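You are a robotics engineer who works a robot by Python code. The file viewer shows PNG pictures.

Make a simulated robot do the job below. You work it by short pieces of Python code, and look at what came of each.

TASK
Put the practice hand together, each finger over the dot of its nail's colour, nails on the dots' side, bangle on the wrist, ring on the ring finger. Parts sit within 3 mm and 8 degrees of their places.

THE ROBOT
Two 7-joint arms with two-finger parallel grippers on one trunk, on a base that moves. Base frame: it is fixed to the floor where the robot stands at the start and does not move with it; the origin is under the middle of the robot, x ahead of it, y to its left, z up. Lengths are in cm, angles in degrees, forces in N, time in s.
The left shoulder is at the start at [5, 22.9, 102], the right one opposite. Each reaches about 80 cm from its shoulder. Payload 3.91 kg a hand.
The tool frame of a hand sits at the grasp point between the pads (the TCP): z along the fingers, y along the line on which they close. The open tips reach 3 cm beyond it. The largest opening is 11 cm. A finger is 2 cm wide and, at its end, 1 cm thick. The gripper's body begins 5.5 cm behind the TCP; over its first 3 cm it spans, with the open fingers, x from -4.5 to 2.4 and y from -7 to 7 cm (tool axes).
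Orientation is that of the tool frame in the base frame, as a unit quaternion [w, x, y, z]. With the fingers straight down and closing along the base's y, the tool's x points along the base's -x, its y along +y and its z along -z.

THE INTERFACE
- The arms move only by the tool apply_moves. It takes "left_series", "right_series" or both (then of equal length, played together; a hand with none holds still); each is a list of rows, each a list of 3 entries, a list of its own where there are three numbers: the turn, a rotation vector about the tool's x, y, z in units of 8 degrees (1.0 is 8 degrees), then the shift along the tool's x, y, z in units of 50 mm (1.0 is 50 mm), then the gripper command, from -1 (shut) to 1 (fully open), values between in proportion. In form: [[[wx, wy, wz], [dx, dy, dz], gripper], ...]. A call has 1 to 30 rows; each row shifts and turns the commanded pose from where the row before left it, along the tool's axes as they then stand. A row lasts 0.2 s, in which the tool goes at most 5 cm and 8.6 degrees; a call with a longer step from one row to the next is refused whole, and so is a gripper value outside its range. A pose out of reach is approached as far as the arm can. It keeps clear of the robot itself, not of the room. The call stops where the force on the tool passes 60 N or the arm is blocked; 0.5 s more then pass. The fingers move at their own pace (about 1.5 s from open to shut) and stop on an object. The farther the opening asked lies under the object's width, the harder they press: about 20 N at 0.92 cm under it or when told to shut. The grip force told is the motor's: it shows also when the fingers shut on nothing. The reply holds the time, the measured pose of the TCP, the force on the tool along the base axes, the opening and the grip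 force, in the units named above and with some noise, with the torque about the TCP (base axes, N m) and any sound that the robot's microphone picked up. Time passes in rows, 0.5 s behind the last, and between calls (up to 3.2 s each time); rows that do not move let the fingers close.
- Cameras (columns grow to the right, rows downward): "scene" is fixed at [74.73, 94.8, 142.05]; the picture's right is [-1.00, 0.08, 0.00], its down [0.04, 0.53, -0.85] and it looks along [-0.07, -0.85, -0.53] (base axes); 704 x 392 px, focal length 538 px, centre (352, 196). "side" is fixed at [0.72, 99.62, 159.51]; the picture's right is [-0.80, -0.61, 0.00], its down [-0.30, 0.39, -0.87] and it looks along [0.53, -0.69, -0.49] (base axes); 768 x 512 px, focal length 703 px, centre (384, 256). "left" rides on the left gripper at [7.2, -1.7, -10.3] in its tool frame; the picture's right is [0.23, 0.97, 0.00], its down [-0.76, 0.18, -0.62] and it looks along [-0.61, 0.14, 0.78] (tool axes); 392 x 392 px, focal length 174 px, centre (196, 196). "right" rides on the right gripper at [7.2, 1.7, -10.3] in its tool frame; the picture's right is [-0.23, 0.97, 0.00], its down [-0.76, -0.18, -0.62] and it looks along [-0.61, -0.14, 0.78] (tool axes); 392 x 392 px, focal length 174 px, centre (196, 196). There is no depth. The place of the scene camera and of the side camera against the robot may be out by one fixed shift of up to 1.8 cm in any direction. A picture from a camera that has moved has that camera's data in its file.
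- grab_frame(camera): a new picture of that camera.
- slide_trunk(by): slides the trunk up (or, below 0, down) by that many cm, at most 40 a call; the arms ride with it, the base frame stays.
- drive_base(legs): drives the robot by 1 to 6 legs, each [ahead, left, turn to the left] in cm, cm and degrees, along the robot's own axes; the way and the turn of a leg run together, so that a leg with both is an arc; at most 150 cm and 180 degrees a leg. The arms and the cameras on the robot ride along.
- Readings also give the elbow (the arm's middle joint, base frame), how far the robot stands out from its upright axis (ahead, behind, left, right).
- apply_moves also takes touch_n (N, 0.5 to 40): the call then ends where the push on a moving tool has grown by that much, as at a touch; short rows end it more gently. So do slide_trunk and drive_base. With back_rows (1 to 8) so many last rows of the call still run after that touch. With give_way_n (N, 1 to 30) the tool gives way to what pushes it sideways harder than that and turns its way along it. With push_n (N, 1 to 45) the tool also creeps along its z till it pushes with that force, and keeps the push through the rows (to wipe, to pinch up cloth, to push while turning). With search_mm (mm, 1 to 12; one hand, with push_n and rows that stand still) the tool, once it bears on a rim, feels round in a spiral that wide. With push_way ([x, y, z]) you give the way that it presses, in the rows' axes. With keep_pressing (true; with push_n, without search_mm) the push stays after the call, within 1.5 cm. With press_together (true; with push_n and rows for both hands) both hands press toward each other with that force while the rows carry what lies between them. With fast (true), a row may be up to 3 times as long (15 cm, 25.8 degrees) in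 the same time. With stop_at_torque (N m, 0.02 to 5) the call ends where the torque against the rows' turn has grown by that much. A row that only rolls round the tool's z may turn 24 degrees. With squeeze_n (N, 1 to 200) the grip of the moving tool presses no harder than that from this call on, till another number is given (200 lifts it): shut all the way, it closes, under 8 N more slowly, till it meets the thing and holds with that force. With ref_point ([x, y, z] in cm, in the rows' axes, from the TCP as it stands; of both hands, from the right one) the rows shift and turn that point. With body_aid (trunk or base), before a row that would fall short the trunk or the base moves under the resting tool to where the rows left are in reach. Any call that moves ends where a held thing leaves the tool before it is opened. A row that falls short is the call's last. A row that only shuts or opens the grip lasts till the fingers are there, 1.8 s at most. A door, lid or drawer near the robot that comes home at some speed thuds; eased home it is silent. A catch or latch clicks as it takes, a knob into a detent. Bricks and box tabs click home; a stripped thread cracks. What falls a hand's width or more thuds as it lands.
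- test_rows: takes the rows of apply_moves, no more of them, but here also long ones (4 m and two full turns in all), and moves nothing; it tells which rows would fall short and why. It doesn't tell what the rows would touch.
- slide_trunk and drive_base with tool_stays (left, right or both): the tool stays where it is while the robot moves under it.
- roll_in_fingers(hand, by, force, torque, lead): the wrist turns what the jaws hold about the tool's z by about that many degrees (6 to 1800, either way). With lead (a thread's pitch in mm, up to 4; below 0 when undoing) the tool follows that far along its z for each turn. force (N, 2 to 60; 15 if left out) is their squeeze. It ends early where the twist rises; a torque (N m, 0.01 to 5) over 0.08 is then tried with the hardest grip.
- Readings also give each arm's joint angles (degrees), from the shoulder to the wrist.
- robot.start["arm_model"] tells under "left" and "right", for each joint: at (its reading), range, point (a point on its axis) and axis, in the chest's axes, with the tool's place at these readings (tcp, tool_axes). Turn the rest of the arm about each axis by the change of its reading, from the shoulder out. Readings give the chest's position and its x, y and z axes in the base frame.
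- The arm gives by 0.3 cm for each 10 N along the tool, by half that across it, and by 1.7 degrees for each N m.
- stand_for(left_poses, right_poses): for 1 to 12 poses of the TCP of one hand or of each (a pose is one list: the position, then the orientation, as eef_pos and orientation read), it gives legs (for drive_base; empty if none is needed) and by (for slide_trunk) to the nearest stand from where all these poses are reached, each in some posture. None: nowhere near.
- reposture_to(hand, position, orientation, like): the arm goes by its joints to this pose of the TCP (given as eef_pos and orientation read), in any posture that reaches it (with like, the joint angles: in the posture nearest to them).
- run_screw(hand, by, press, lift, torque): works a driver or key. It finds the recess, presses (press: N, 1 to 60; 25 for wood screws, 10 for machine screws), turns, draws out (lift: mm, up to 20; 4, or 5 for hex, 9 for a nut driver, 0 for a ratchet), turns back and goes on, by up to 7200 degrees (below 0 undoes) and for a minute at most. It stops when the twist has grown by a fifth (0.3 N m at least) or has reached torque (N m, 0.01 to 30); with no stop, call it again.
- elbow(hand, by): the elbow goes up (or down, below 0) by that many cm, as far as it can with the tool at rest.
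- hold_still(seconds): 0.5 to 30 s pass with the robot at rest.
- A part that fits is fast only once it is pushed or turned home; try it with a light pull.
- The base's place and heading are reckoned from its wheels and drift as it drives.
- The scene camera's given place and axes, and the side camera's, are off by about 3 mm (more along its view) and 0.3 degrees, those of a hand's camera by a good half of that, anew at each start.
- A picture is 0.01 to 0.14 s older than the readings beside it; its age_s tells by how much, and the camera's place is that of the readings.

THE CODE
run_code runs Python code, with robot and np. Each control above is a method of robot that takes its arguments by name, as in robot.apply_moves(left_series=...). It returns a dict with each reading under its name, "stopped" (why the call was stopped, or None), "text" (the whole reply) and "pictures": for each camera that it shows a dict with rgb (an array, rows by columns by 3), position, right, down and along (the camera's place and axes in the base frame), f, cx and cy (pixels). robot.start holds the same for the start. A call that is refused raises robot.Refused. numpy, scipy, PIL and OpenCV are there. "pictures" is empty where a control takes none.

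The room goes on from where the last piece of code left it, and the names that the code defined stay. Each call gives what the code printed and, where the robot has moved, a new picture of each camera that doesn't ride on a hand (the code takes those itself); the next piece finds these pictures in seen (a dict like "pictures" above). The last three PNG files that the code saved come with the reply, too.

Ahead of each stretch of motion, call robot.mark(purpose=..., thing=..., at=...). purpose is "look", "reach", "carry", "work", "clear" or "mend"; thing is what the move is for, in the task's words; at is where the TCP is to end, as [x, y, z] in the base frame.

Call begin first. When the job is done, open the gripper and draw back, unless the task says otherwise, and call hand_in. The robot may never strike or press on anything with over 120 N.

Request:
begin()

```text
The code runs in /workdir/runs/start0.
time: 0.0
left_eef_pos: [29.25, 19.68, 111.18]
left_orientation: [0.0, 0.0, 1.0, 0.0]
left_force: [0.3, 0.8, 0.6]
left_torque: [-0.02, -0.01, -0.02]
left_grip_width: 11.02
left_grasp_force: 0.1
left_joint angles: [-10.3, 137.6, 52.0, 112.3, -33.5, 96.1, -127.0]
left_elbow: [10.23, 42.59, 125.55]
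right_eef_pos: [35.22, -1.79, 111.49]
right_orientation: [0.0, -0.001, 1.0, 0.001]
right_force: [0.0, -0.1, -0.7]
right_torque: [0.01, 0.0, 0.01]
right_grip_width: 11.03
right_grasp_force: 0.1
right_joint angles: [117.5, 13.6, -69.4, 88.4, -61.1, 115.2, -93.5]
right_elbow: [31.69, -28.52, 116.74]
trunk travel left (down, up): [-24.0, 26.3]
robot x, y, heading: [-0.06, -0.03, 0.2]
stands out: [39.8, 29.5, 49.8, 34.9]
chest position: [-0.08, -0.01, 101.98]
chest axes: [[1.0, 0.0, 0.0], [0.0, 1.0, 0.0], [0.0, 0.0, 1.0]]
at 0 s; pictures: scene, side
```

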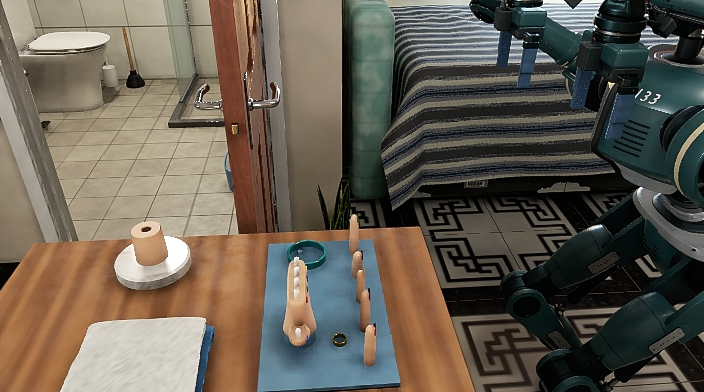

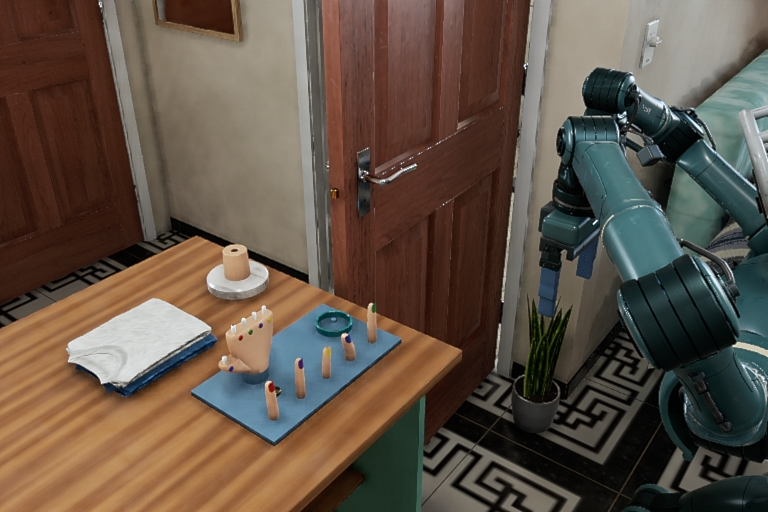

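```python
from PIL import Image
import json
print(robot.start.keys())
print(robot.start["arm_model"])
P=robot.start['pictures']
for k,v in P.items():
    print(k,{a:b for a,b in v.items() if a!='rgb'})
def crop(pic,box,s,name):
    im=Image.fromarray(pic['rgb']).crop(box)
    im=im.resize((im.width*s,im.height*s),Image.BICUBIC); im.save(name)
crop(P['scene'],(240,200,420,392),6,'a.png')
crop(P['side'],(180,230,420,450),5,'b.png')
```

```text
dict_keys(['stopped', 'text', 'time', 'left_eef_pos', 'left_orientation', 'left_force', 'left_torque', 'left_grip_width', 'left_grasp_force', 'left_joint angles', 'left_elbow', 'right_eef_pos', 'right_orientation', 'right_force', 'right_torque', 'right_grip_width', 'right_grasp_force', 'right_joint angles', 'right_elbow', 'trunk travel left (down, up)', 'robot x, y, heading', 'stands out', 'chest position', 'chest axes', 'pictures', 'arm_model'])
{'left': {'at': [-10.33, 137.59, 51.98, 112.25, -33.52, 96.1, -127.05], 'range': [[-66.0, 170.0], [-23.0, 147.0], [-147.0, 147.0], [2.0, 144.0], [-164.0, 164.0], [-115.0, 115.0], [-172.0, 172.0]], 'point': [[5.0, 16.46, 0.0], [5.0, 22.9, 0.0], [6.23, 29.17, 6.76], [10.51, 42.64, 23.34], [17.03, 35.83, 26.02], [29.25, 19.64, 28.19], [29.25, 19.64, 22.69]], 'axis': [[0.0, -1.0, 0.0], [0.9838, 0.0, -0.1793], [-0.1324, -0.6745, -0.7263], [0.7005, 0.4547, -0.5499], [-0.5989, 0.7937, -0.1065], [0.7983, 0.6022, -0.0011], [0.0007, 0.0008, 1.0]], 'slides': [False, False, False, False, False, False, False], 'tcp': [29.24, 19.62, 9.19], 'tool_axes': [[-1.0, 0.0004, 0.0007], [0.0004, 1.0, -0.0008], [-0.0007, -0.0008, -1.0]]}, 'right': {'at': [117.55, 13.64, -69.42, 88.44, -61.06, 115.16, -93.55], 'range': [[-66.0, 170.0], [-23.0, 147.0], [-147.0, 147.0], [2.0, 144.0], [-164.0, 164.0], [-115.0, 115.0],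 [-172.0, 172.0]], 'point': [[5.0, -16.46, 0.0], [5.0, -22.9, 0.0], [13.01, -25.09, 4.18], [31.78, -28.39, 14.76], [34.04, -20.24, 19.72], [35.2, -1.82, 28.41], [35.2, -1.82, 22.91]], 'axis': [[0.0, -1.0, 0.0], [0.4625, 0.0, -0.8866], [0.8616, -0.2358, 0.4495], [-0.5065, -0.3416, 0.7917], [0.0566, 0.903, 0.4258], [-0.998, 0.0627, -0.0002], [0.0002, 0.0007, -1.0]], 'slides': [False, False, False, False, False, False, False], 'tcp': [35.2, -1.81, 9.41], 'tool_axes': [[-1.0, 0.0008, -0.0002], [0.0008, 1.0, 0.0007], [0.0002, 0.0007, -1.0]]}}
scene {'position': array([ 74.73,  94.8 , 142.05]), 'right': array([-0.9965,  0.0839,  0.    ]), 'down': array([ 0.0444,  0.5269, -0.8487]), 'along': array([-0.0712, -0.8458, -0.5288]), 'f': 538.5, 'cx': 352.0, 'cy': 196.0, 'age_s': 0.101}
right {'position': array([ 27.89,  -0.16, 121.74]), 'right': array([2.277e-01, 9.738e-01, 7.000e-04]), 'down': array([ 0.7611, -0.1783,  0.6236]), 'along': array([ 0.6074, -0.1415, -0.7817]), 'f': 173.9, 'cx': 196.0, 'cy': 196.0, 'age_s': 0.032}
left {'position': array([ 21.84,  17.85, 121.6 ]), 'right': array([-0.2272,  0.9738, -0.0023]), 'down': array([0.7617, 0.1791, 0.6227]), 'along': array([ 0.6068,  0.1397, -0.7824]), 'f': 173.9, 'cx': 196.0, 'cy': 196.0, 'age_s': 0.038}
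side {'position': array([  0.72,  99.62, 159.51]), 'right': array([-0.7955, -0.6059,  0.    ]), 'down': array([-0.2986,  0.392 , -0.8702]), 'along': array([ 0.5273, -0.6922, -0.4928]), 'f': 703.4, 'cx': 384.0, 'cy': 256.0, 'age_s': 0.102}
at 0 s; pictures: a.png, b.png
```

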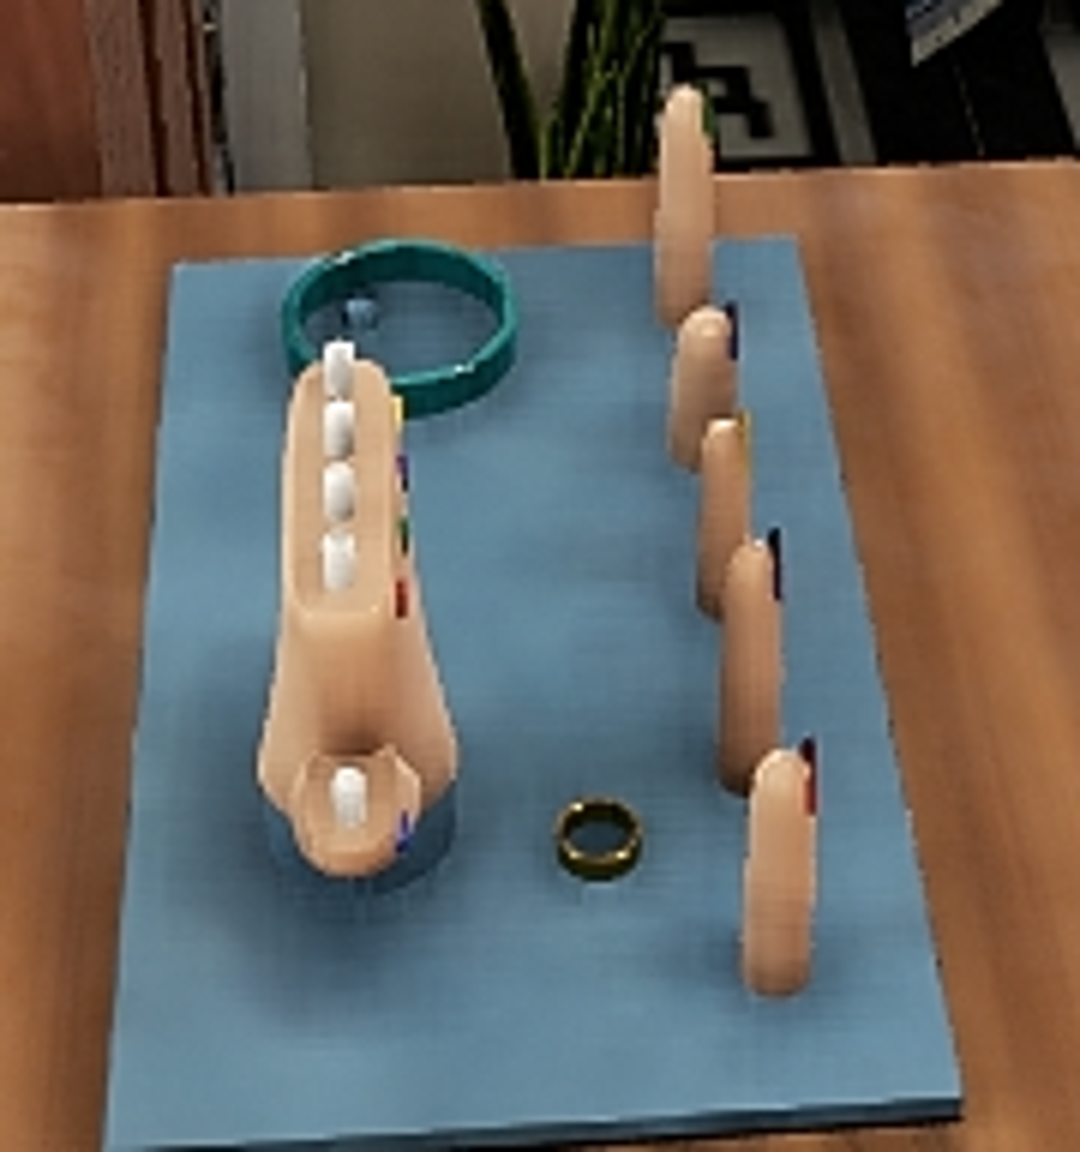

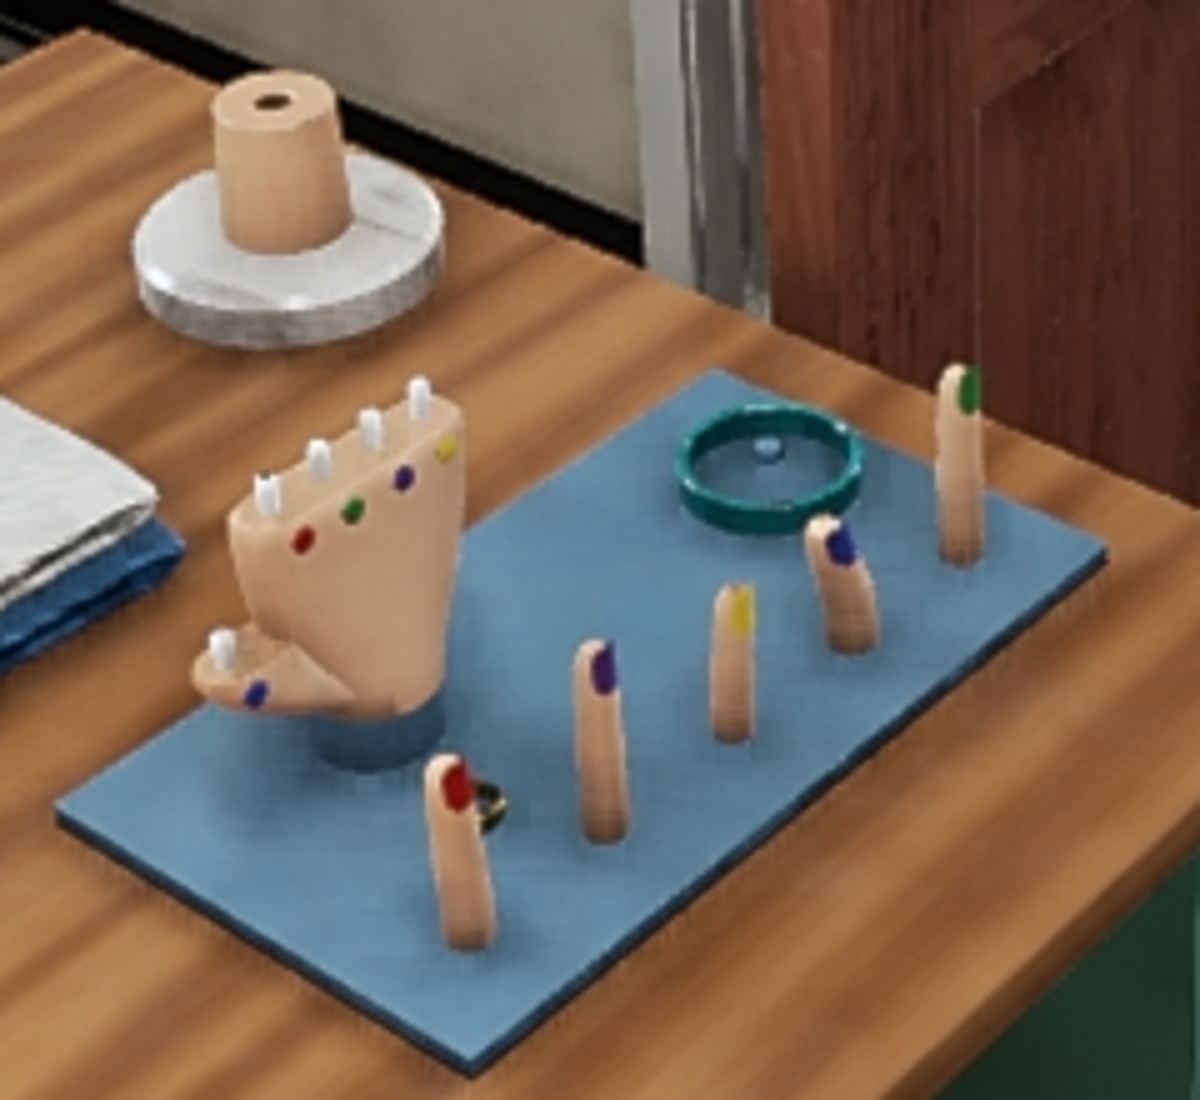

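```python
def ray(p,u,v):
    d=np.array(p['along'])+np.array(p['right'])*(u-p['cx'])/p['f']+np.array(p['down'])*(v-p['cy'])/p['f']
    return np.array(p['position'],float),d/np.linalg.norm(d)
def tri(*obs):
    A=np.zeros((3,3));b=np.zeros(3);R=[]
    for p,u,v in obs:
        o,d=ray(p,u,v);M=np.eye(3)-np.outer(d,d);A+=M;b+=M@o;R.append((o,M))
    x=np.linalg.solve(A,b)
    return x,[float(np.linalg.norm(M@(x-o))) for o,M in R]
def proj(p,x):
    d=np.array(x,float)-p['position'];z=d@p['along']
    return np.array([p['cx']+p['f']*(d@p['right'])/z,p['cy']+p['f']*(d@p['down'])/z]).T
def onz(p,u,v,z):
    o,d=ray(p,u,v);return o+d*(z-o[2])/d[2]
np.set_printoptions(precision=2,suppress=True,linewidth=160)
A=lambda u,v:(P['scene'],240+u/6,200+v/6)
B=lambda u,v:(P['side'],180+u/5,230+v/5)
pts={'green tip':((686,87),(957,365)),'blue tip':((706,308),(826,516)),'yel tip':((724,420),(735,585)),'pur tip':((752,540),(594,641)),'red tip':((780,750),(445,755)),
'peg y':((339,343),(419,379)),'peg p':((339,403),(371,410)),'peg g':((339,465),(319,441)),'peg r':((339,535),(266,476)),'peg b':((348,770),(221,631)),
'bangle':((399,312),(768,456)),'mat far R':((797,236),(1106,546)),'mat far L':((174,264),(717,369)),'mat near R':((961,1098),(471,1060))}
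for k,(a,b) in pts.items(): print(k,*tri(A(*a),B(*b)))
print('hole',tri((P['scene'],146,229),B(273,101)))
crop(P['left'],(0,0,392,392),3,'a.png');crop(P['right'],(0,0,392,392),3,'b.png');crop(P['scene'],(100,200,210,300),9,'c.png')
```

```text
green tip [67.66 15.57 88.72] [0.08550383170853149, 0.08550383170853604]
blue tip [67.74 23.   86.21] [0.07160133179626323, 0.0716013317962663]
yel tip [67.71 27.9  86.17] [0.03511846204427798, 0.035118462044278514]
pur tip [67.7  34.78 88.02] [0.016225907764362484, 0.016225907764364642]
red tip [67.76 41.55 87.68] [0.009539813324273788, 0.009539813324268143]
peg y [77.6  32.48 93.08] [0.05032595817724092, 0.05032595817723419]
peg p [77.6  34.72 93.03] [0.03862384646081314, 0.03862384646080978]
peg g [77.58 37.07 93.09] [0.01594592317572136, 0.01594592317572716]
peg r [77.57 39.4  93.01] [0.0025328418744408284, 0.002532841874444006]
peg b [77.62 41.98 88.27] [0.028167872404399184, 0.0281678724044034]
bangle [76.47 16.3  81.42] [0.0526846458716283, 0.0526846458716352]
mat far R [63.7  11.59 80.04] [0.06777095542445766, 0.06777095542446095]
mat far L [83.62 11.3  79.95] [0.06274735359163626, 0.0627473535916209]
mat near R [63.78 45.24 79.85] [0.046539564634120026, 0.046539564634123815]
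hole (array([103.91,  15.91,  87.83]), [0.033195987604275896, 0.033195987604279185])
at 0 s; pictures: a.png, b.png, c.png
```

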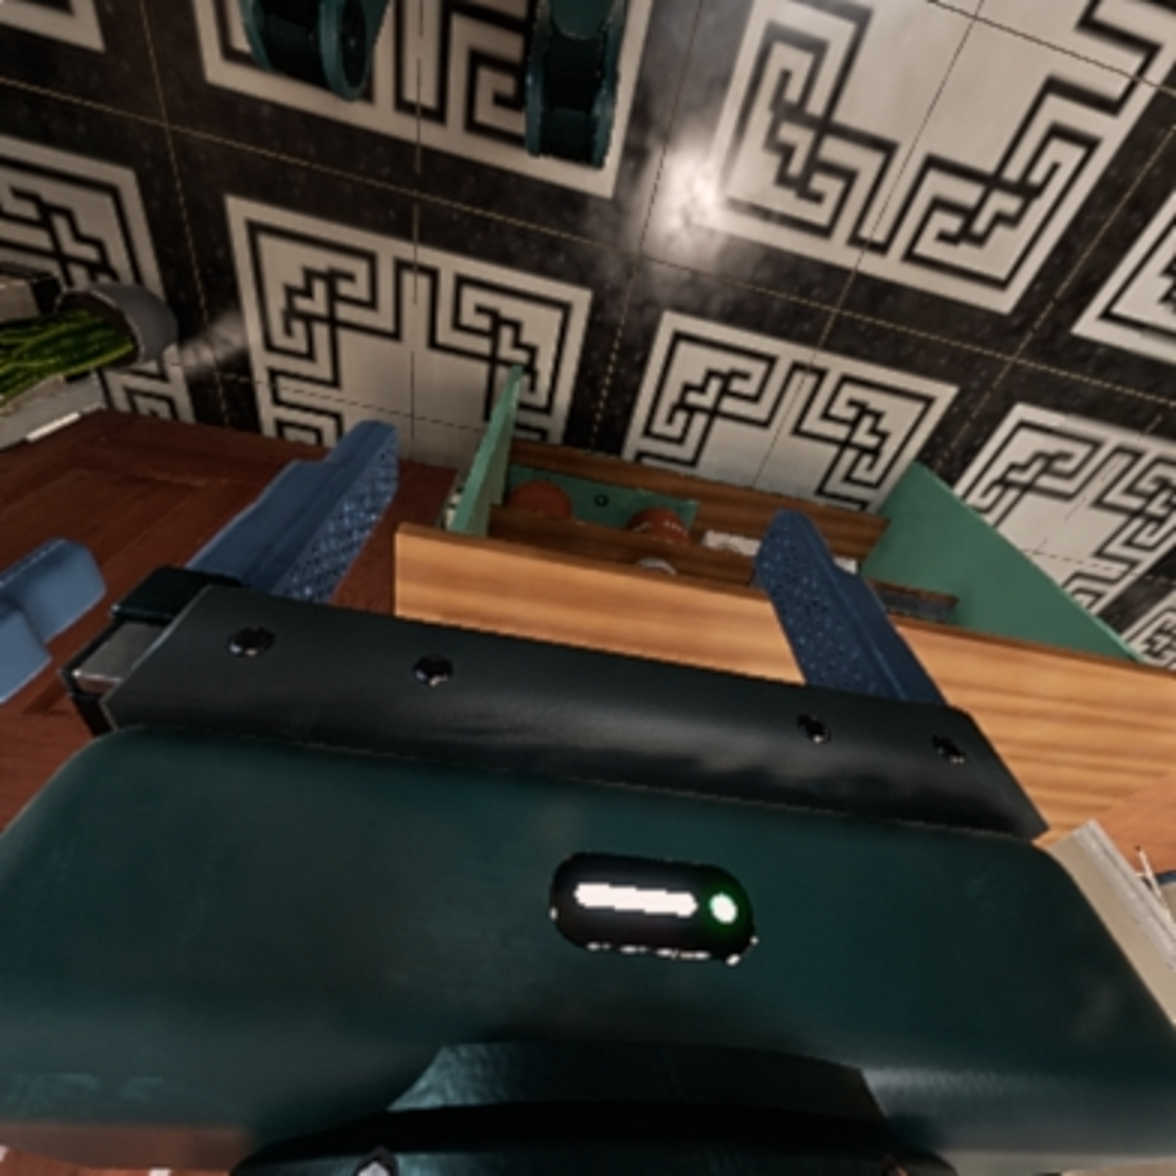

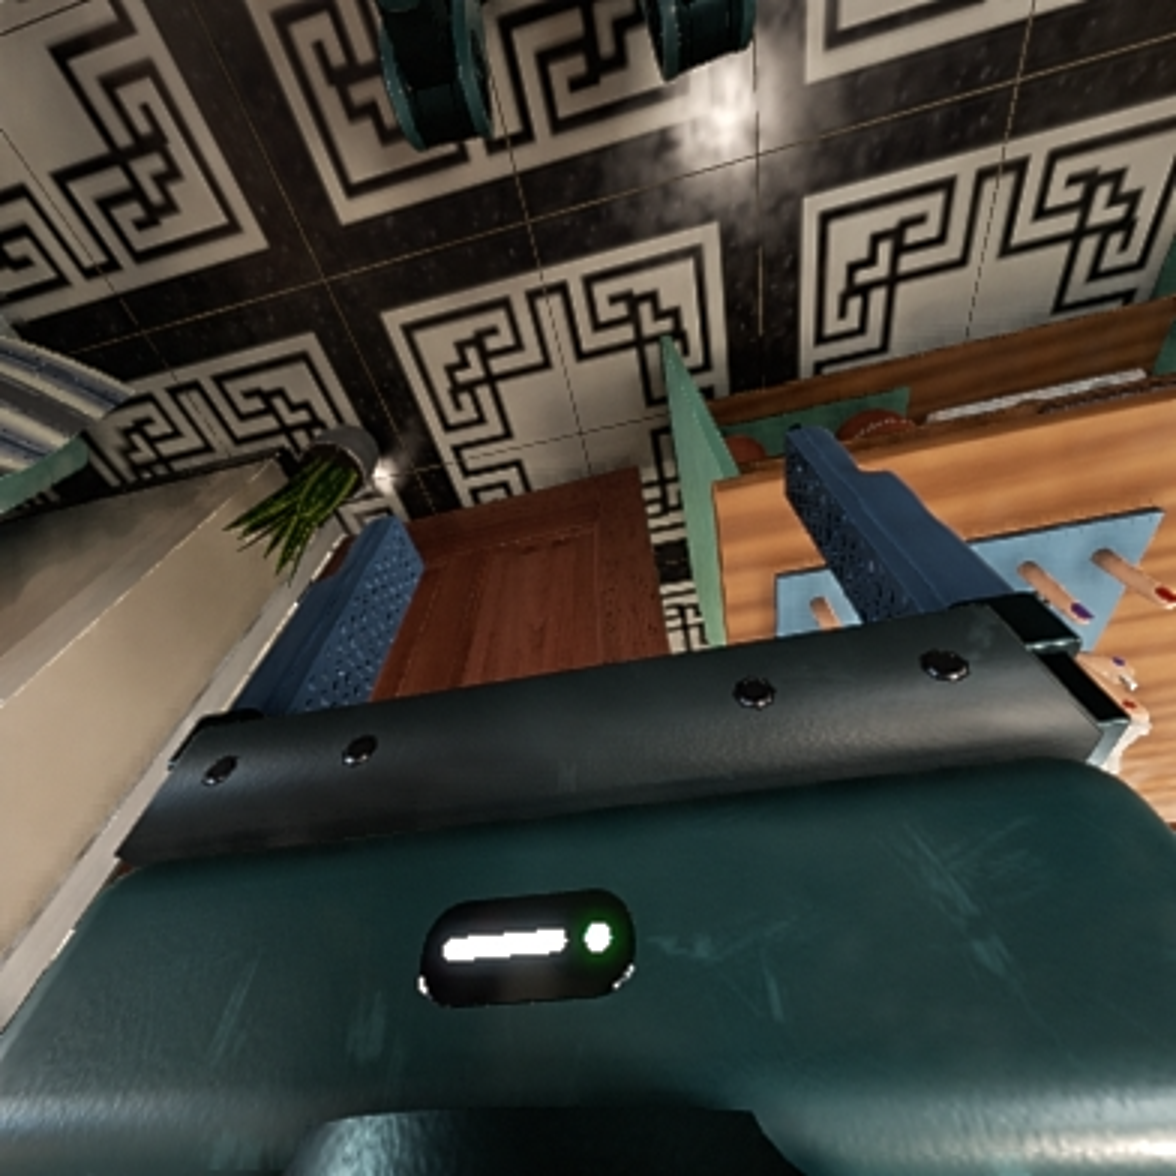

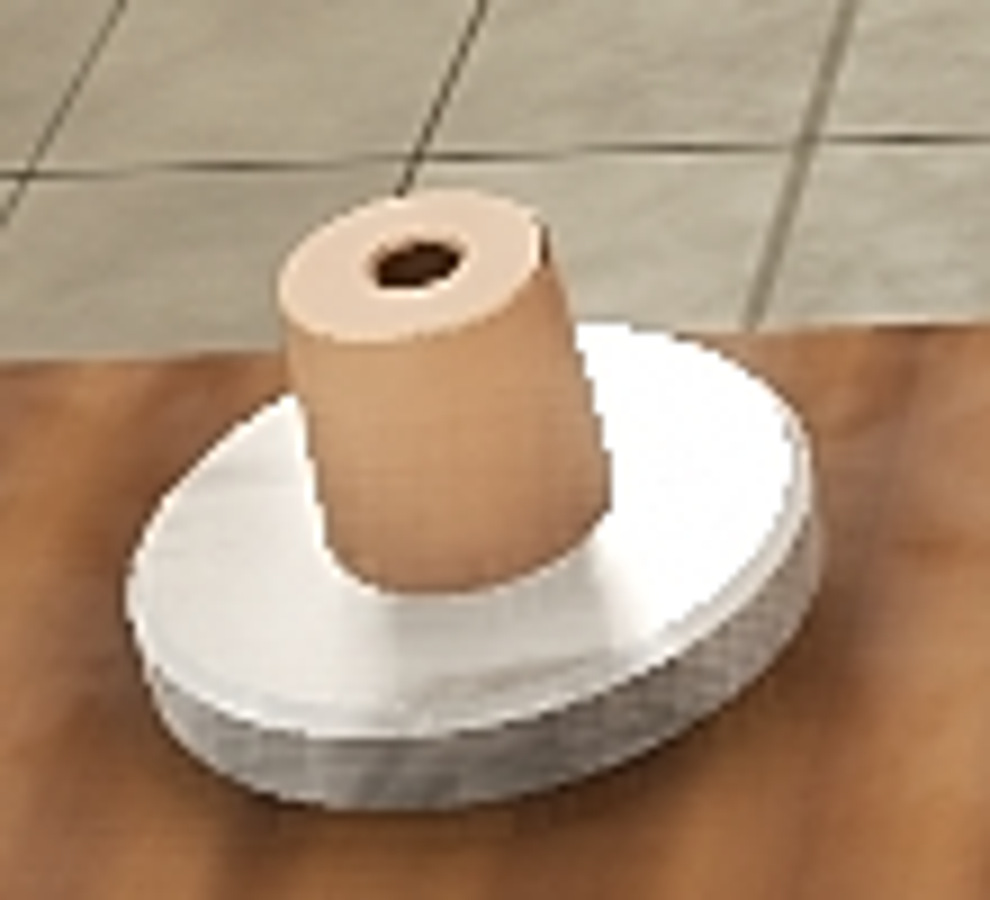

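```python
def avg(cam,n=8):
    ps=[]
    for i in range(n):
        r=robot.grab_frame(camera=cam)
        ps.append(r['pictures'][cam])
    p=dict(ps[-1]); p['rgbf']=np.mean([q['rgb'].astype(float) for q in ps],0); p['rgb']=p['rgbf'].round().astype(np.uint8)
    for k in('position','right','down','along'): p[k]=np.mean([q[k] for q in ps],0)
    p['r']={k:v for k,v in r.items() if k!='pictures'}
    return p
S0=avg('scene',8);D0=avg('side',8)
print(S0['r'])
def crop(pic,box,s,name,gam=1.0):
    a=pic['rgb']
    if gam!=1: a=(255*(a/255.)**gam).astype(np.uint8)
    im=Image.fromarray(a).crop(box)
    im=im.resize((im.width*s,im.height*s),Image.LANCZOS); im.save(name)
crop(S0,(0,0,704,392),2,'a.png');crop(D0,(0,0,768,512),2,'b.png',0.7);crop(D0,(195,235,285,310),12,'c.png')
```

```text
{'stopped': None, 'text': 'taken', 'taken': ''}
at 0 s; pictures: a.png, b.png, c.png
```

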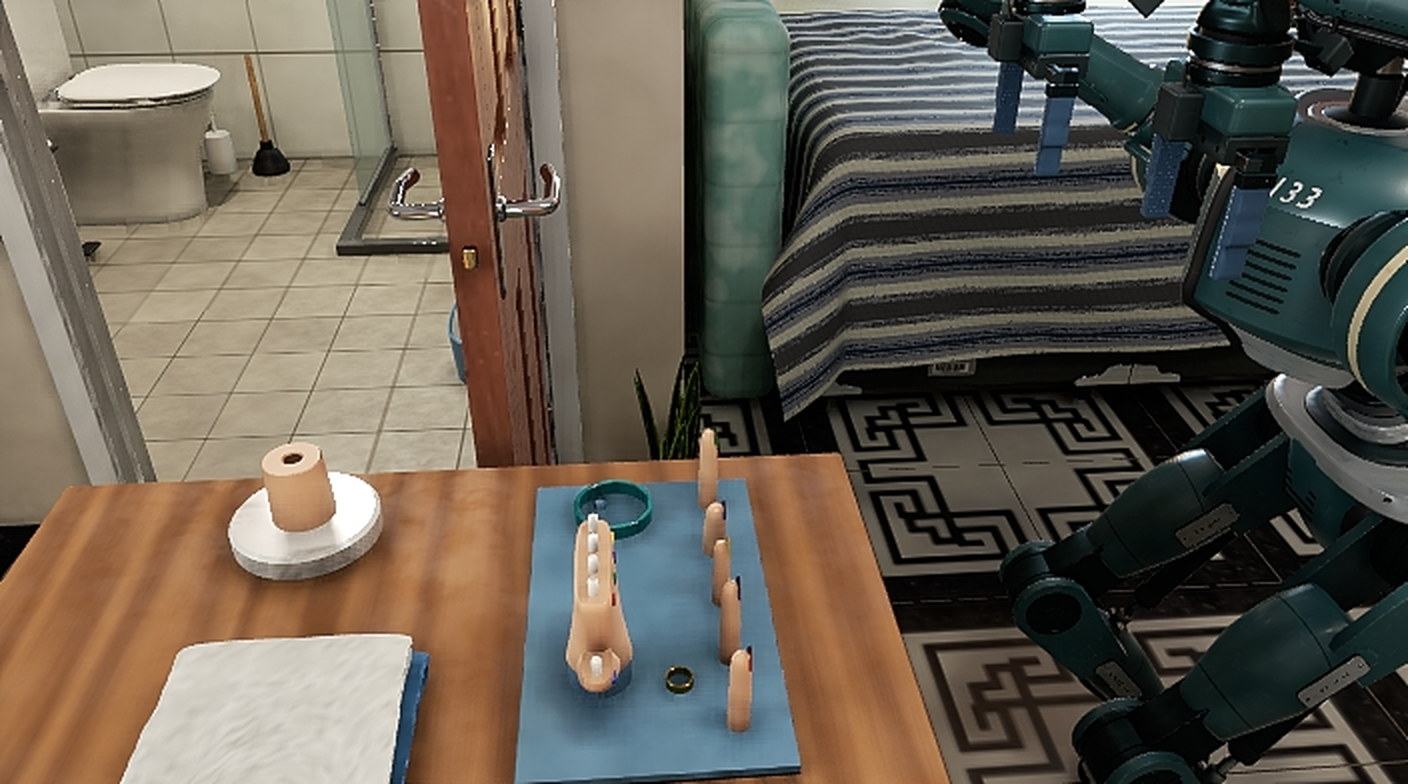

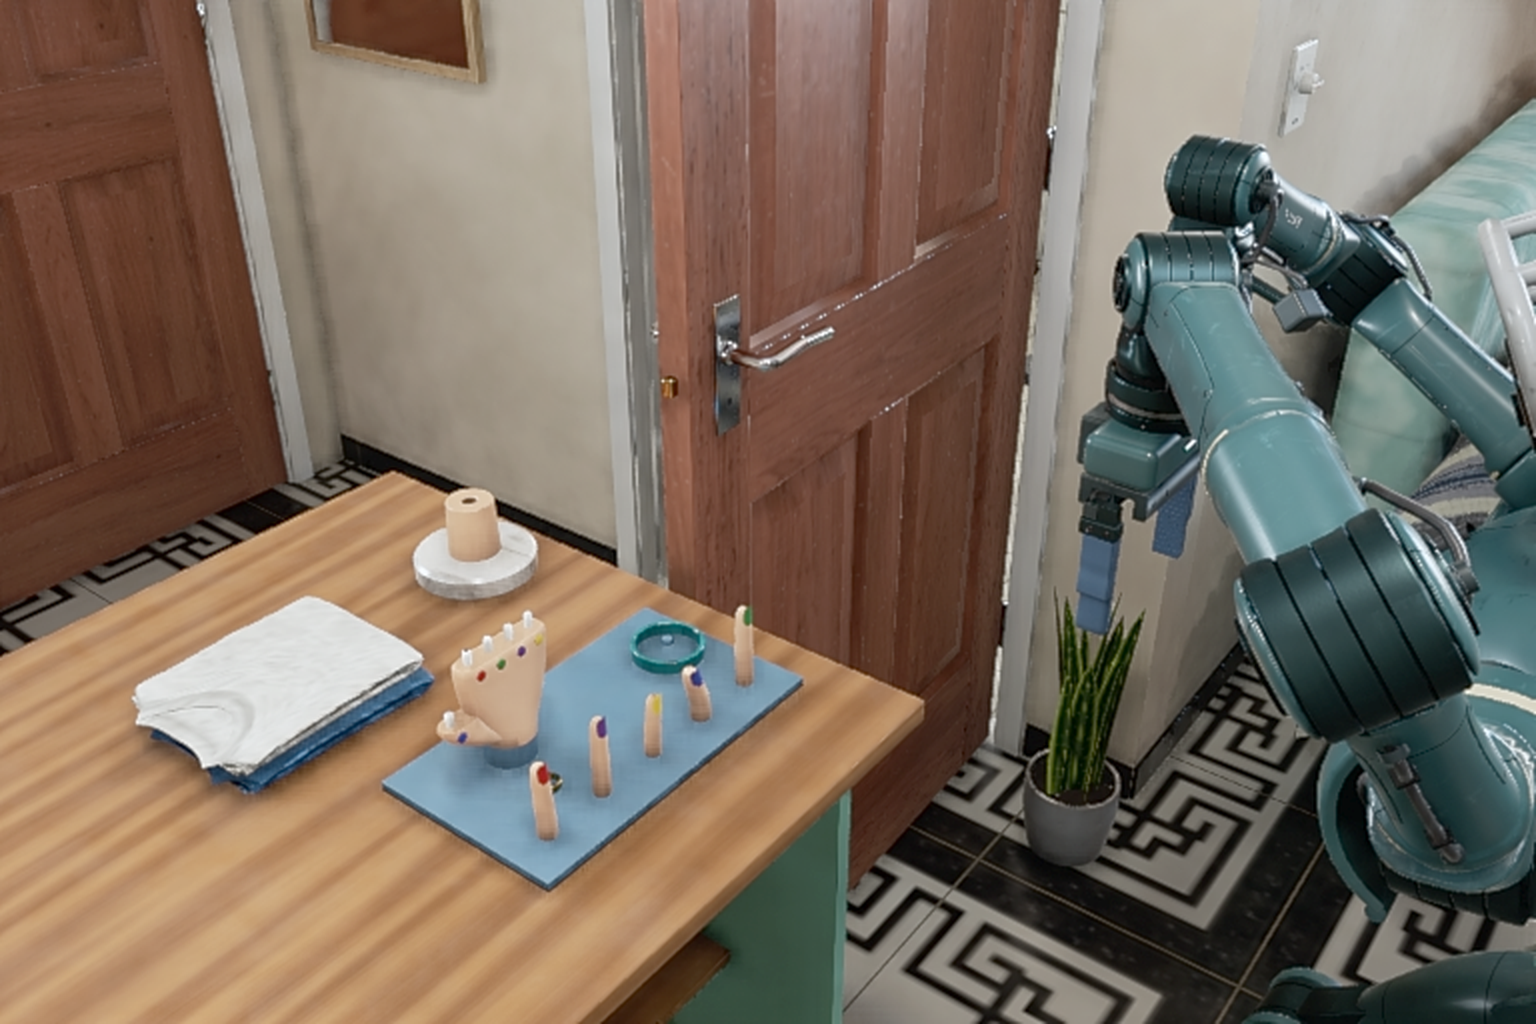

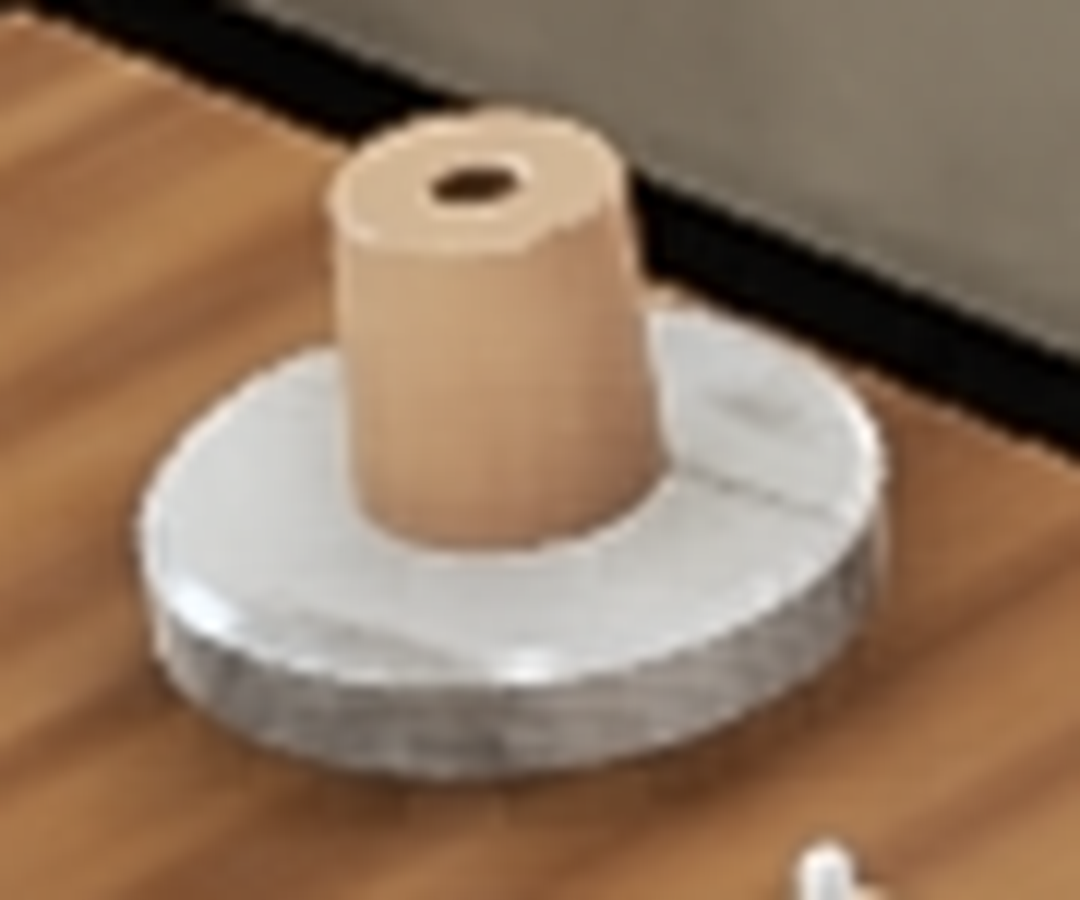

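```python
A=lambda u,v:(S0,u/2,v/2)
B=lambda u,v:(D0,u/2,v/2)
print('table corner near',tri(A(839,453),B(923,700)))
print('table corner far',tri(A(68,487),B(391,471)))
print('door latch',tri(A(470,257),B(669,386)))
print('handle end',tri(A(545,168),B(831,331)))
print('shirt corner',tri(A(411,635),B(423,656)),tri(A(183,648),B(311,597)))
R0=avg('right',4);L0=avg('left',4)
for nm,X,(u,v),p in [('matfarR',[63.7,11.59,80.04],(777/3,574/3),R0),('matnearR',[63.78,45.24,79.85],(1162/3,510/3),R0)]:
    print(nm,proj(p,X),u,v,onz(p,u,v,80))
print(tri((R0,714/3,484/3),(L0,396/3,532/3)))
from PIL import ImageDraw
def mark(pic,box,s,name,pts=(),lines=(),gam=1.0,r=4):
    a=pic['rgb']
    if gam!=1: a=(255*(a/255.)**gam).astype(np.uint8)
    im=Image.fromarray(a).crop(box);im=im.resize((im.width*s,im.height*s),Image.LANCZOS);d=ImageDraw.Draw(im)
    for X in pts:
        u,v=(proj(pic,X)-box[:2])*s; d.line([u-r,v,u+r,v],fill=(255,0,0));d.line([u,v-r,u,v+r],fill=(255,0,0))
    for L in lines:
        q=(proj(pic,np.array(L))-box[:2])*s; d.line([tuple(x) for x in q],fill=(0,255,0))
    im.save(name)
tips=[]
for c in ([29.25,19.68,111.18],[35.22,-1.79,111.49]):
    for sy in(-1,1):
        tips.append([np.array(c)+[dx,sy*dy,-3] for dx,dy in[(-1,5.5),(1,5.5),(1,6.5),(-1,6.5),(-1,5.5)]])
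mark(S0,(480,20,660,160),6,'a.png',lines=tips,gam=.7);mark(D0,(520,230,620,330),10,'b.png',lines=tips,gam=.7)
```

```text
table corner near (array([53.52,  6.35, 78.9 ]), [0.1617504635334759, 0.16175046353347777])
table corner far (array([128.42,   7.36,  79.85]), [0.014662311966061558, 0.014662311966044107])
door latch (array([88.89,  0.69, 99.43]), [0.11622397311095505, 0.11622397311097175])
handle end (array([ 82.6 , -19.28, 100.6 ]), [0.0756396114687072, 0.07563961146867976])
shirt corner (array([91.99, 33.17, 82.78]), [0.043768910070390764, 0.04376891007037947]) (array([108.91,  33.1 ,  82.72]), [0.08146935772426242, 0.08146935772427187])
matfarR [260.59 193.21] 259.0 191.33333333333334 [62.9  11.14 80.  ]
matnearR [385.2  171.06] 387.3333333333333 170.0 [63.42 45.52 80.  ]
(array([52.01,  5.96, 79.28]), [0.16479719520453767, 0.16479719520454136])
at 0 s; pictures: a.png, b.png
```

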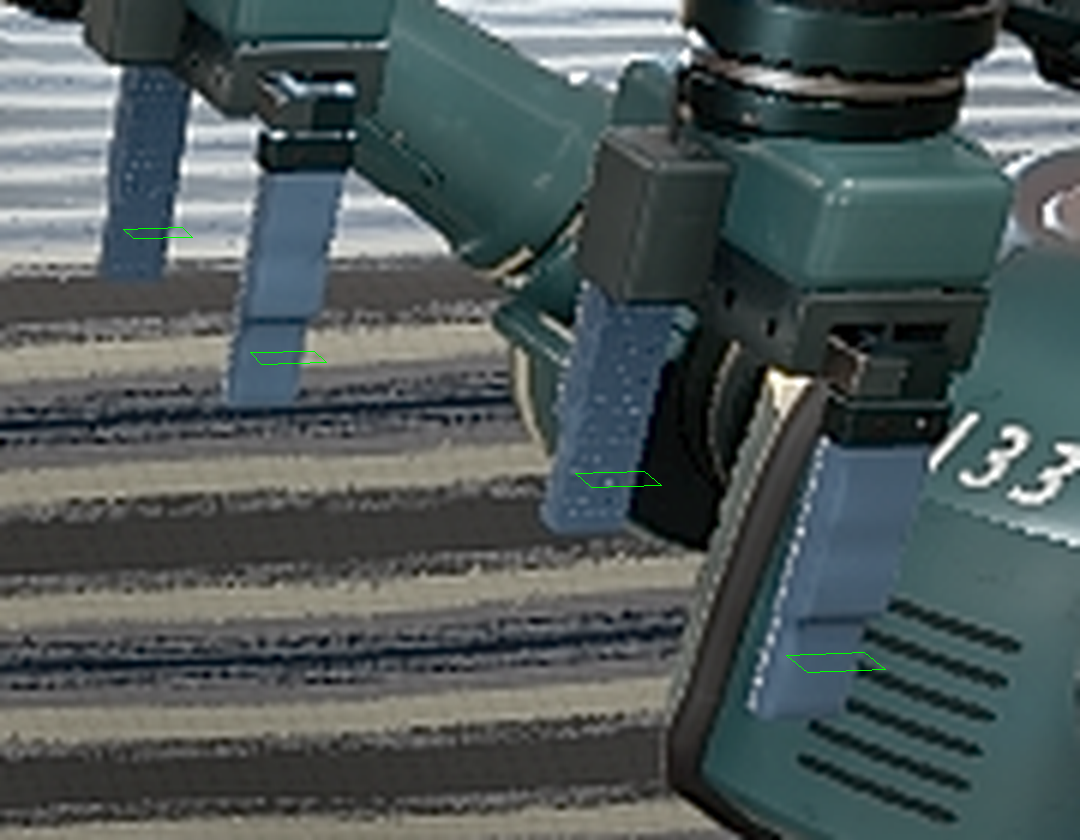

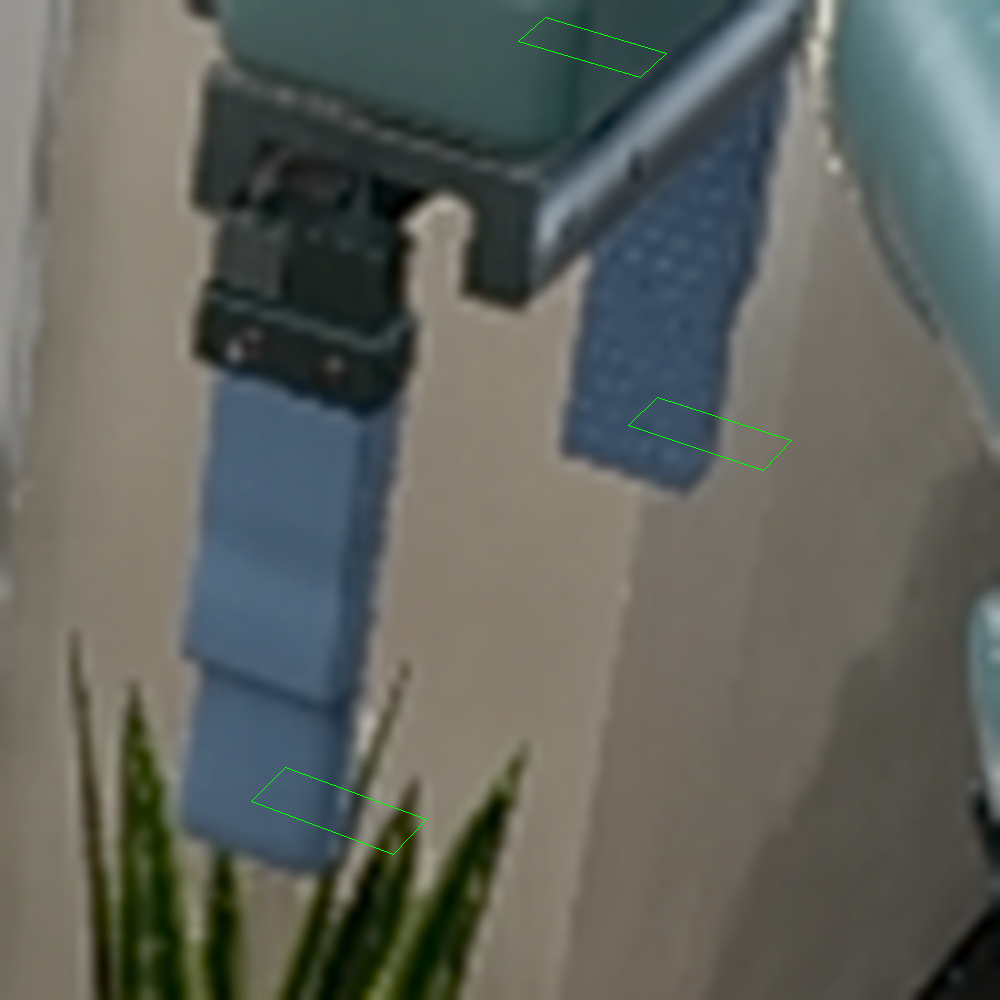

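```python
from scipy.optimize import least_squares
from scipy.spatial.transform import Rotation as Rot
cl=np.array([29.25,19.68,111.18]);cr=np.array([35.22,-1.79,111.49])
obs=[(S0,cr+[0,-5.5,-3],(480+133/6,20+281/6)),(S0,cr+[0,6.5,-3],(480+263/6,20+406/6)),(S0,cl+[0,-5.5,-3],(480+588/6,20+534/6)),(S0,cl+[0,6.5,-3],(480+801/6,20+719/6)),
(D0,cl+[0,-5.5,-3],(520+626/10,230+474/10)),(D0,cl+[0,6.5,-3],(520+250/10,230+858/10))]
f=lambda s:np.concatenate([proj(p,X+s)-uv for p,X,uv in obs])
r=least_squares(f,[0,0,0]);print(r.x,r.fun)
def Q(R): 
    q=Rot.from_matrix(R).as_quat(); return [float(q[3]),float(q[0]),float(q[1]),float(q[2])]
def RQ(q): return Rot.from_quat([q[1],q[2],q[3],q[0]]).as_matrix()
Rd=np.diag([-1.,1,-1])
def ori(yaw=0,pitch=0):
    # pitch: fingers tilt from straight down toward heading 'yaw'
    return Rot.from_euler('z',yaw,degrees=True).as_matrix()@Rot.from_euler('y',-pitch,degrees=True).as_matrix()@Rd
for nm,ps in {'down':[[103,15.5,98]+Q(ori())],'45':[[103,15.5,98]+Q(ori(0,45))],'90':[[103,15.5,98]+Q(ori(0,90))],'mat':[[77,36,104]+Q(ori()),[67,15,88]+Q(ori()),[67,41,88]+Q(ori()),[76,16,83]+Q(ori())]}.items():
    print(nm,'L',robot.stand_for(left_poses=ps)['text']);print(nm,'R',robot.stand_for(right_poses=ps)['text'])
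```

```text
[ 0.9   0.01 -1.12] [-0.22 -1.51 -0.67 -0.98 -0.28 -1.45 -0.24 -0.83 -0.17  2.14 -0.17  1.76]
down L legs: [[52.5, -22.5, 0.0]]
by: 10.0
down R legs: [[30.0, 30.0, 0.0], [0.0, 0.0, 60.0]]
by: 10.0
45 L legs: [[37.5, -15.0, 0.0]]
by: 0.0
45 R legs: [[37.5, 37.5, 0.0]]
by: 0.0
90 L legs: [[30.0, -7.5, 0.0]]
by: 0.0
90 R legs: [[30.0, 37.5, 0.0]]
by: 0.0
mat L legs: [[22.5, 7.5, 0.0], [0.0, 0.0, -15.0]]
by: 0.0
mat R legs: [[30.0, 37.5, 0.0]]
by: 10.0
at 0 s; pictures: scene, side
```

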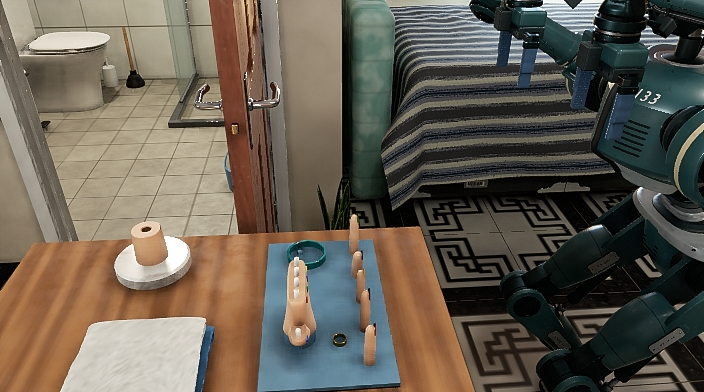

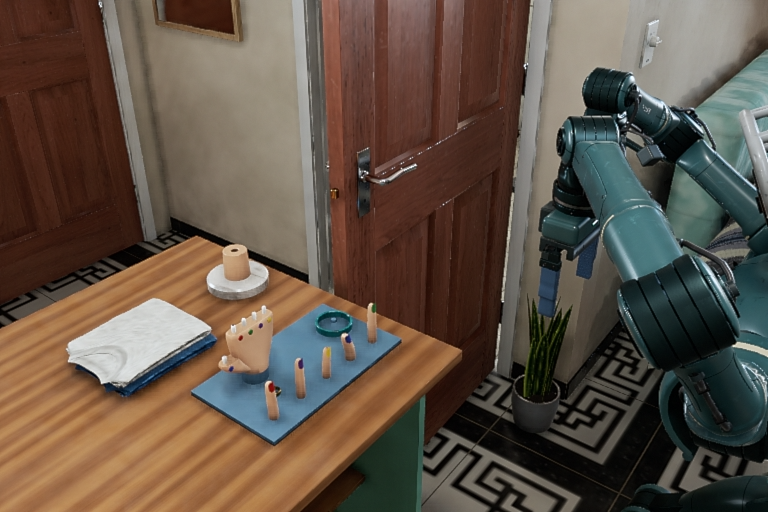

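```python
SH=np.array([0.9,0,-1.12])
def fix(p):
    q=dict(p);q['position']=np.array(p['position'])-SH;return q
S=fix(S0);D=fix(D0)
l=lambda u,v:(L0,u/3,v/3); rr=lambda u,v:(R0,u/3,v/3)
print('knee R',tri(l(315,85),rr(450,143)));print('knee L',tri(l(568,161),rr(702,64)));print('knee L outer',tri(l(605,165),rr(745,42)))
print('panel foot',tri(l(515,368),rr(666,336)))
print('shelf1',tri(l(512,442),rr(706,402)))
print('knee L scene',tri(l(568,161),rr(702,64),(S,1075/2,735/2)))
print('panel top side',[onz(D,848/2,795/2,z) for z in(70,65,60)])
crop(S0,(480,60,704,392),4,'a.png',.6)
AM=robot.start['arm_model']
def fk(h,q,full=False):
    m=AM[h];R=np.eye(3);t=np.zeros(3);pts=[]
    for i in range(7):
        a=np.array(m['axis'][i]);p=np.array(m['point'][i]);pts.append(R@p+t)
        Ri=Rot.from_rotvec(a/np.linalg.norm(a)*np.radians(q[i]-m['at'][i])).as_matrix()
        t=t+R@(p-Ri@p);R=R@Ri
    out=(R@np.array(m['tcp'])+t,R@np.array(m['tool_axes']).T)
    return out+(np.array(pts),) if full else out
def ik(h,p,R,q0,w=0.002,marg=3):
    rg=np.array(AM[h]['range']);q0=np.clip(q0,rg[:,0]+marg+.1,rg[:,1]-marg-.1)
    def f(q):
        a,b=fk(h,q);return np.r_[a-p,20*Rot.from_matrix(b@R.T).as_rotvec(),w*(q-q0)]
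    r=least_squares(f,q0,bounds=(rg[:,0]+marg,rg[:,1]-marg),max_nfev=60)
    return r.x,np.linalg.norm(r.fun[:6])
print(fk('left',AM['left']['at']))
```

```text
knee R (array([ 21.18, -16.63,  33.91]), [0.1162759674611595, 0.11627596746115203])
knee L (array([21.36, 14.96, 36.66]), [0.04557640577629825, 0.04557640577629527])
knee L outer (array([20.75, 19.58, 37.88]), [0.09461584044014855, 0.0946158404401431])
panel foot (array([57.8 ,  9.7 ,  3.32]), [0.02993941872215596, 0.029939418722157617])
shelf1 (array([63.32, 12.87, 29.25]), [0.262848804443256, 0.2628488044432716])
knee L scene (array([22.26, 14.1 , 42.75]), [1.382869921690522, 0.4396665411071345, 1.5354467281515816])
panel top side [array([57.09, 11.71, 70.  ]), array([60.25,  6.86, 65.  ]), array([63.4 ,  2.01, 60.  ])]
(array([29.24, 19.62,  9.19]), array([[-1.,  0., -0.],
       [ 0.,  1., -0.],
       [ 0., -0., -1.]]))
at 0 s; pictures: a.png
```

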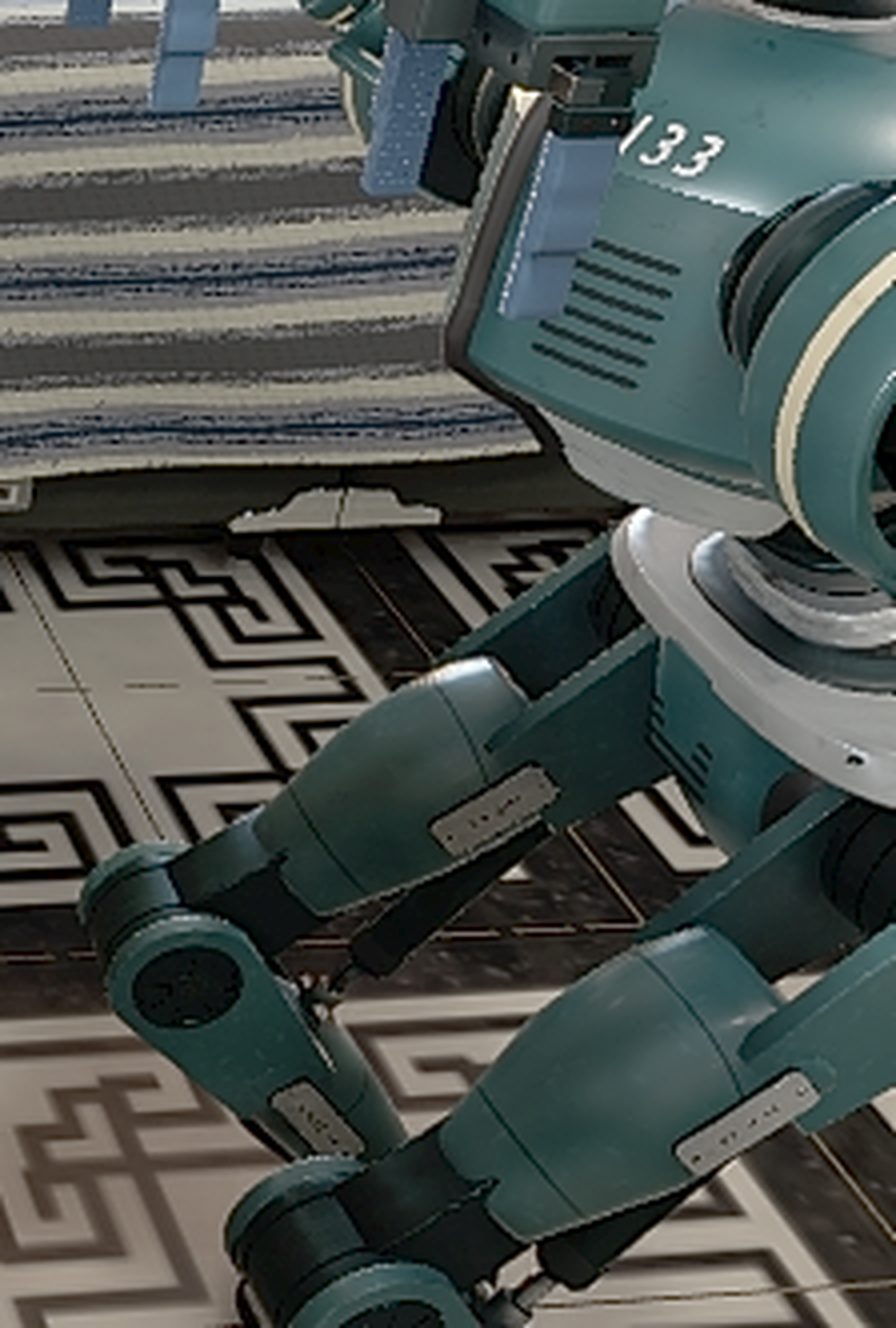

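```python
def Rz(a): return Rot.from_euler('z',a,degrees=True).as_matrix()
def rows_from(p,R,poses,g=1):
    rows=[]
    for it in poses:
        p2,R2=np.array(it[0],float),it[1]; gg=it[2] if len(it)>2 else g
        w=Rot.from_matrix(R.T@R2).as_rotvec(degrees=True)/8; d=R.T@(p2-p)/5
        rows.append([w.tolist(),d.tolist(),float(gg)]);p,R=p2,R2
    return rows
Ry=ori(-90)
seq=[([75.6,16.3,100],Ry),([75.6,16.3,84],Ry),([75.6,16.3,96],Ry),([103,16,96],Ry),([103,16,86],Ry),([103,16,100],Ry),([76.7,36,101],Ry),([76.7,36,92],Ry),([76.7,36,103],Ry),([103,16,103],Ry),([103,16,112],Ry),
([66.8,28,100],Ry),([66.8,28,86],Ry),([66.8,28,100],Ry),([103,12.5,108],Ry),([66.8,15.5,100],Ry),([66.8,15.5,86],Ry),([66.8,41.5,100],Ry),([66.8,41.5,86],Ry)]
def virt(st,seq):
    x,y,h,dz=st
    return [(Rz(-h)@(np.array(p)-[x,y,dz]),Rz(-h)@R) for p,R in seq]
p0=np.array(robot.start['left_eef_pos']);R0_=RQ(robot.start['left_orientation'])
for st in [(28,10,-60,15),(28,0,-60,15),(30,-5,-45,15),(32,-10,-45,15),(32,-10,-45,22),(30,5,-45,22),(35,-15,-30,18)]:
    r=robot.test_rows(left_series=rows_from(p0,R0_,virt(st,seq)))
    print(st,r['text'][:900]);print()
```

```text
Traceback (most recent call last):
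  File "code7", line 18, in <module>
    r=robot.test_rows(left_series=rows_from(p0,R0_,virt(st,seq)))
Refused: row 18 goes too far
at 0 s; pictures: scene, side
```

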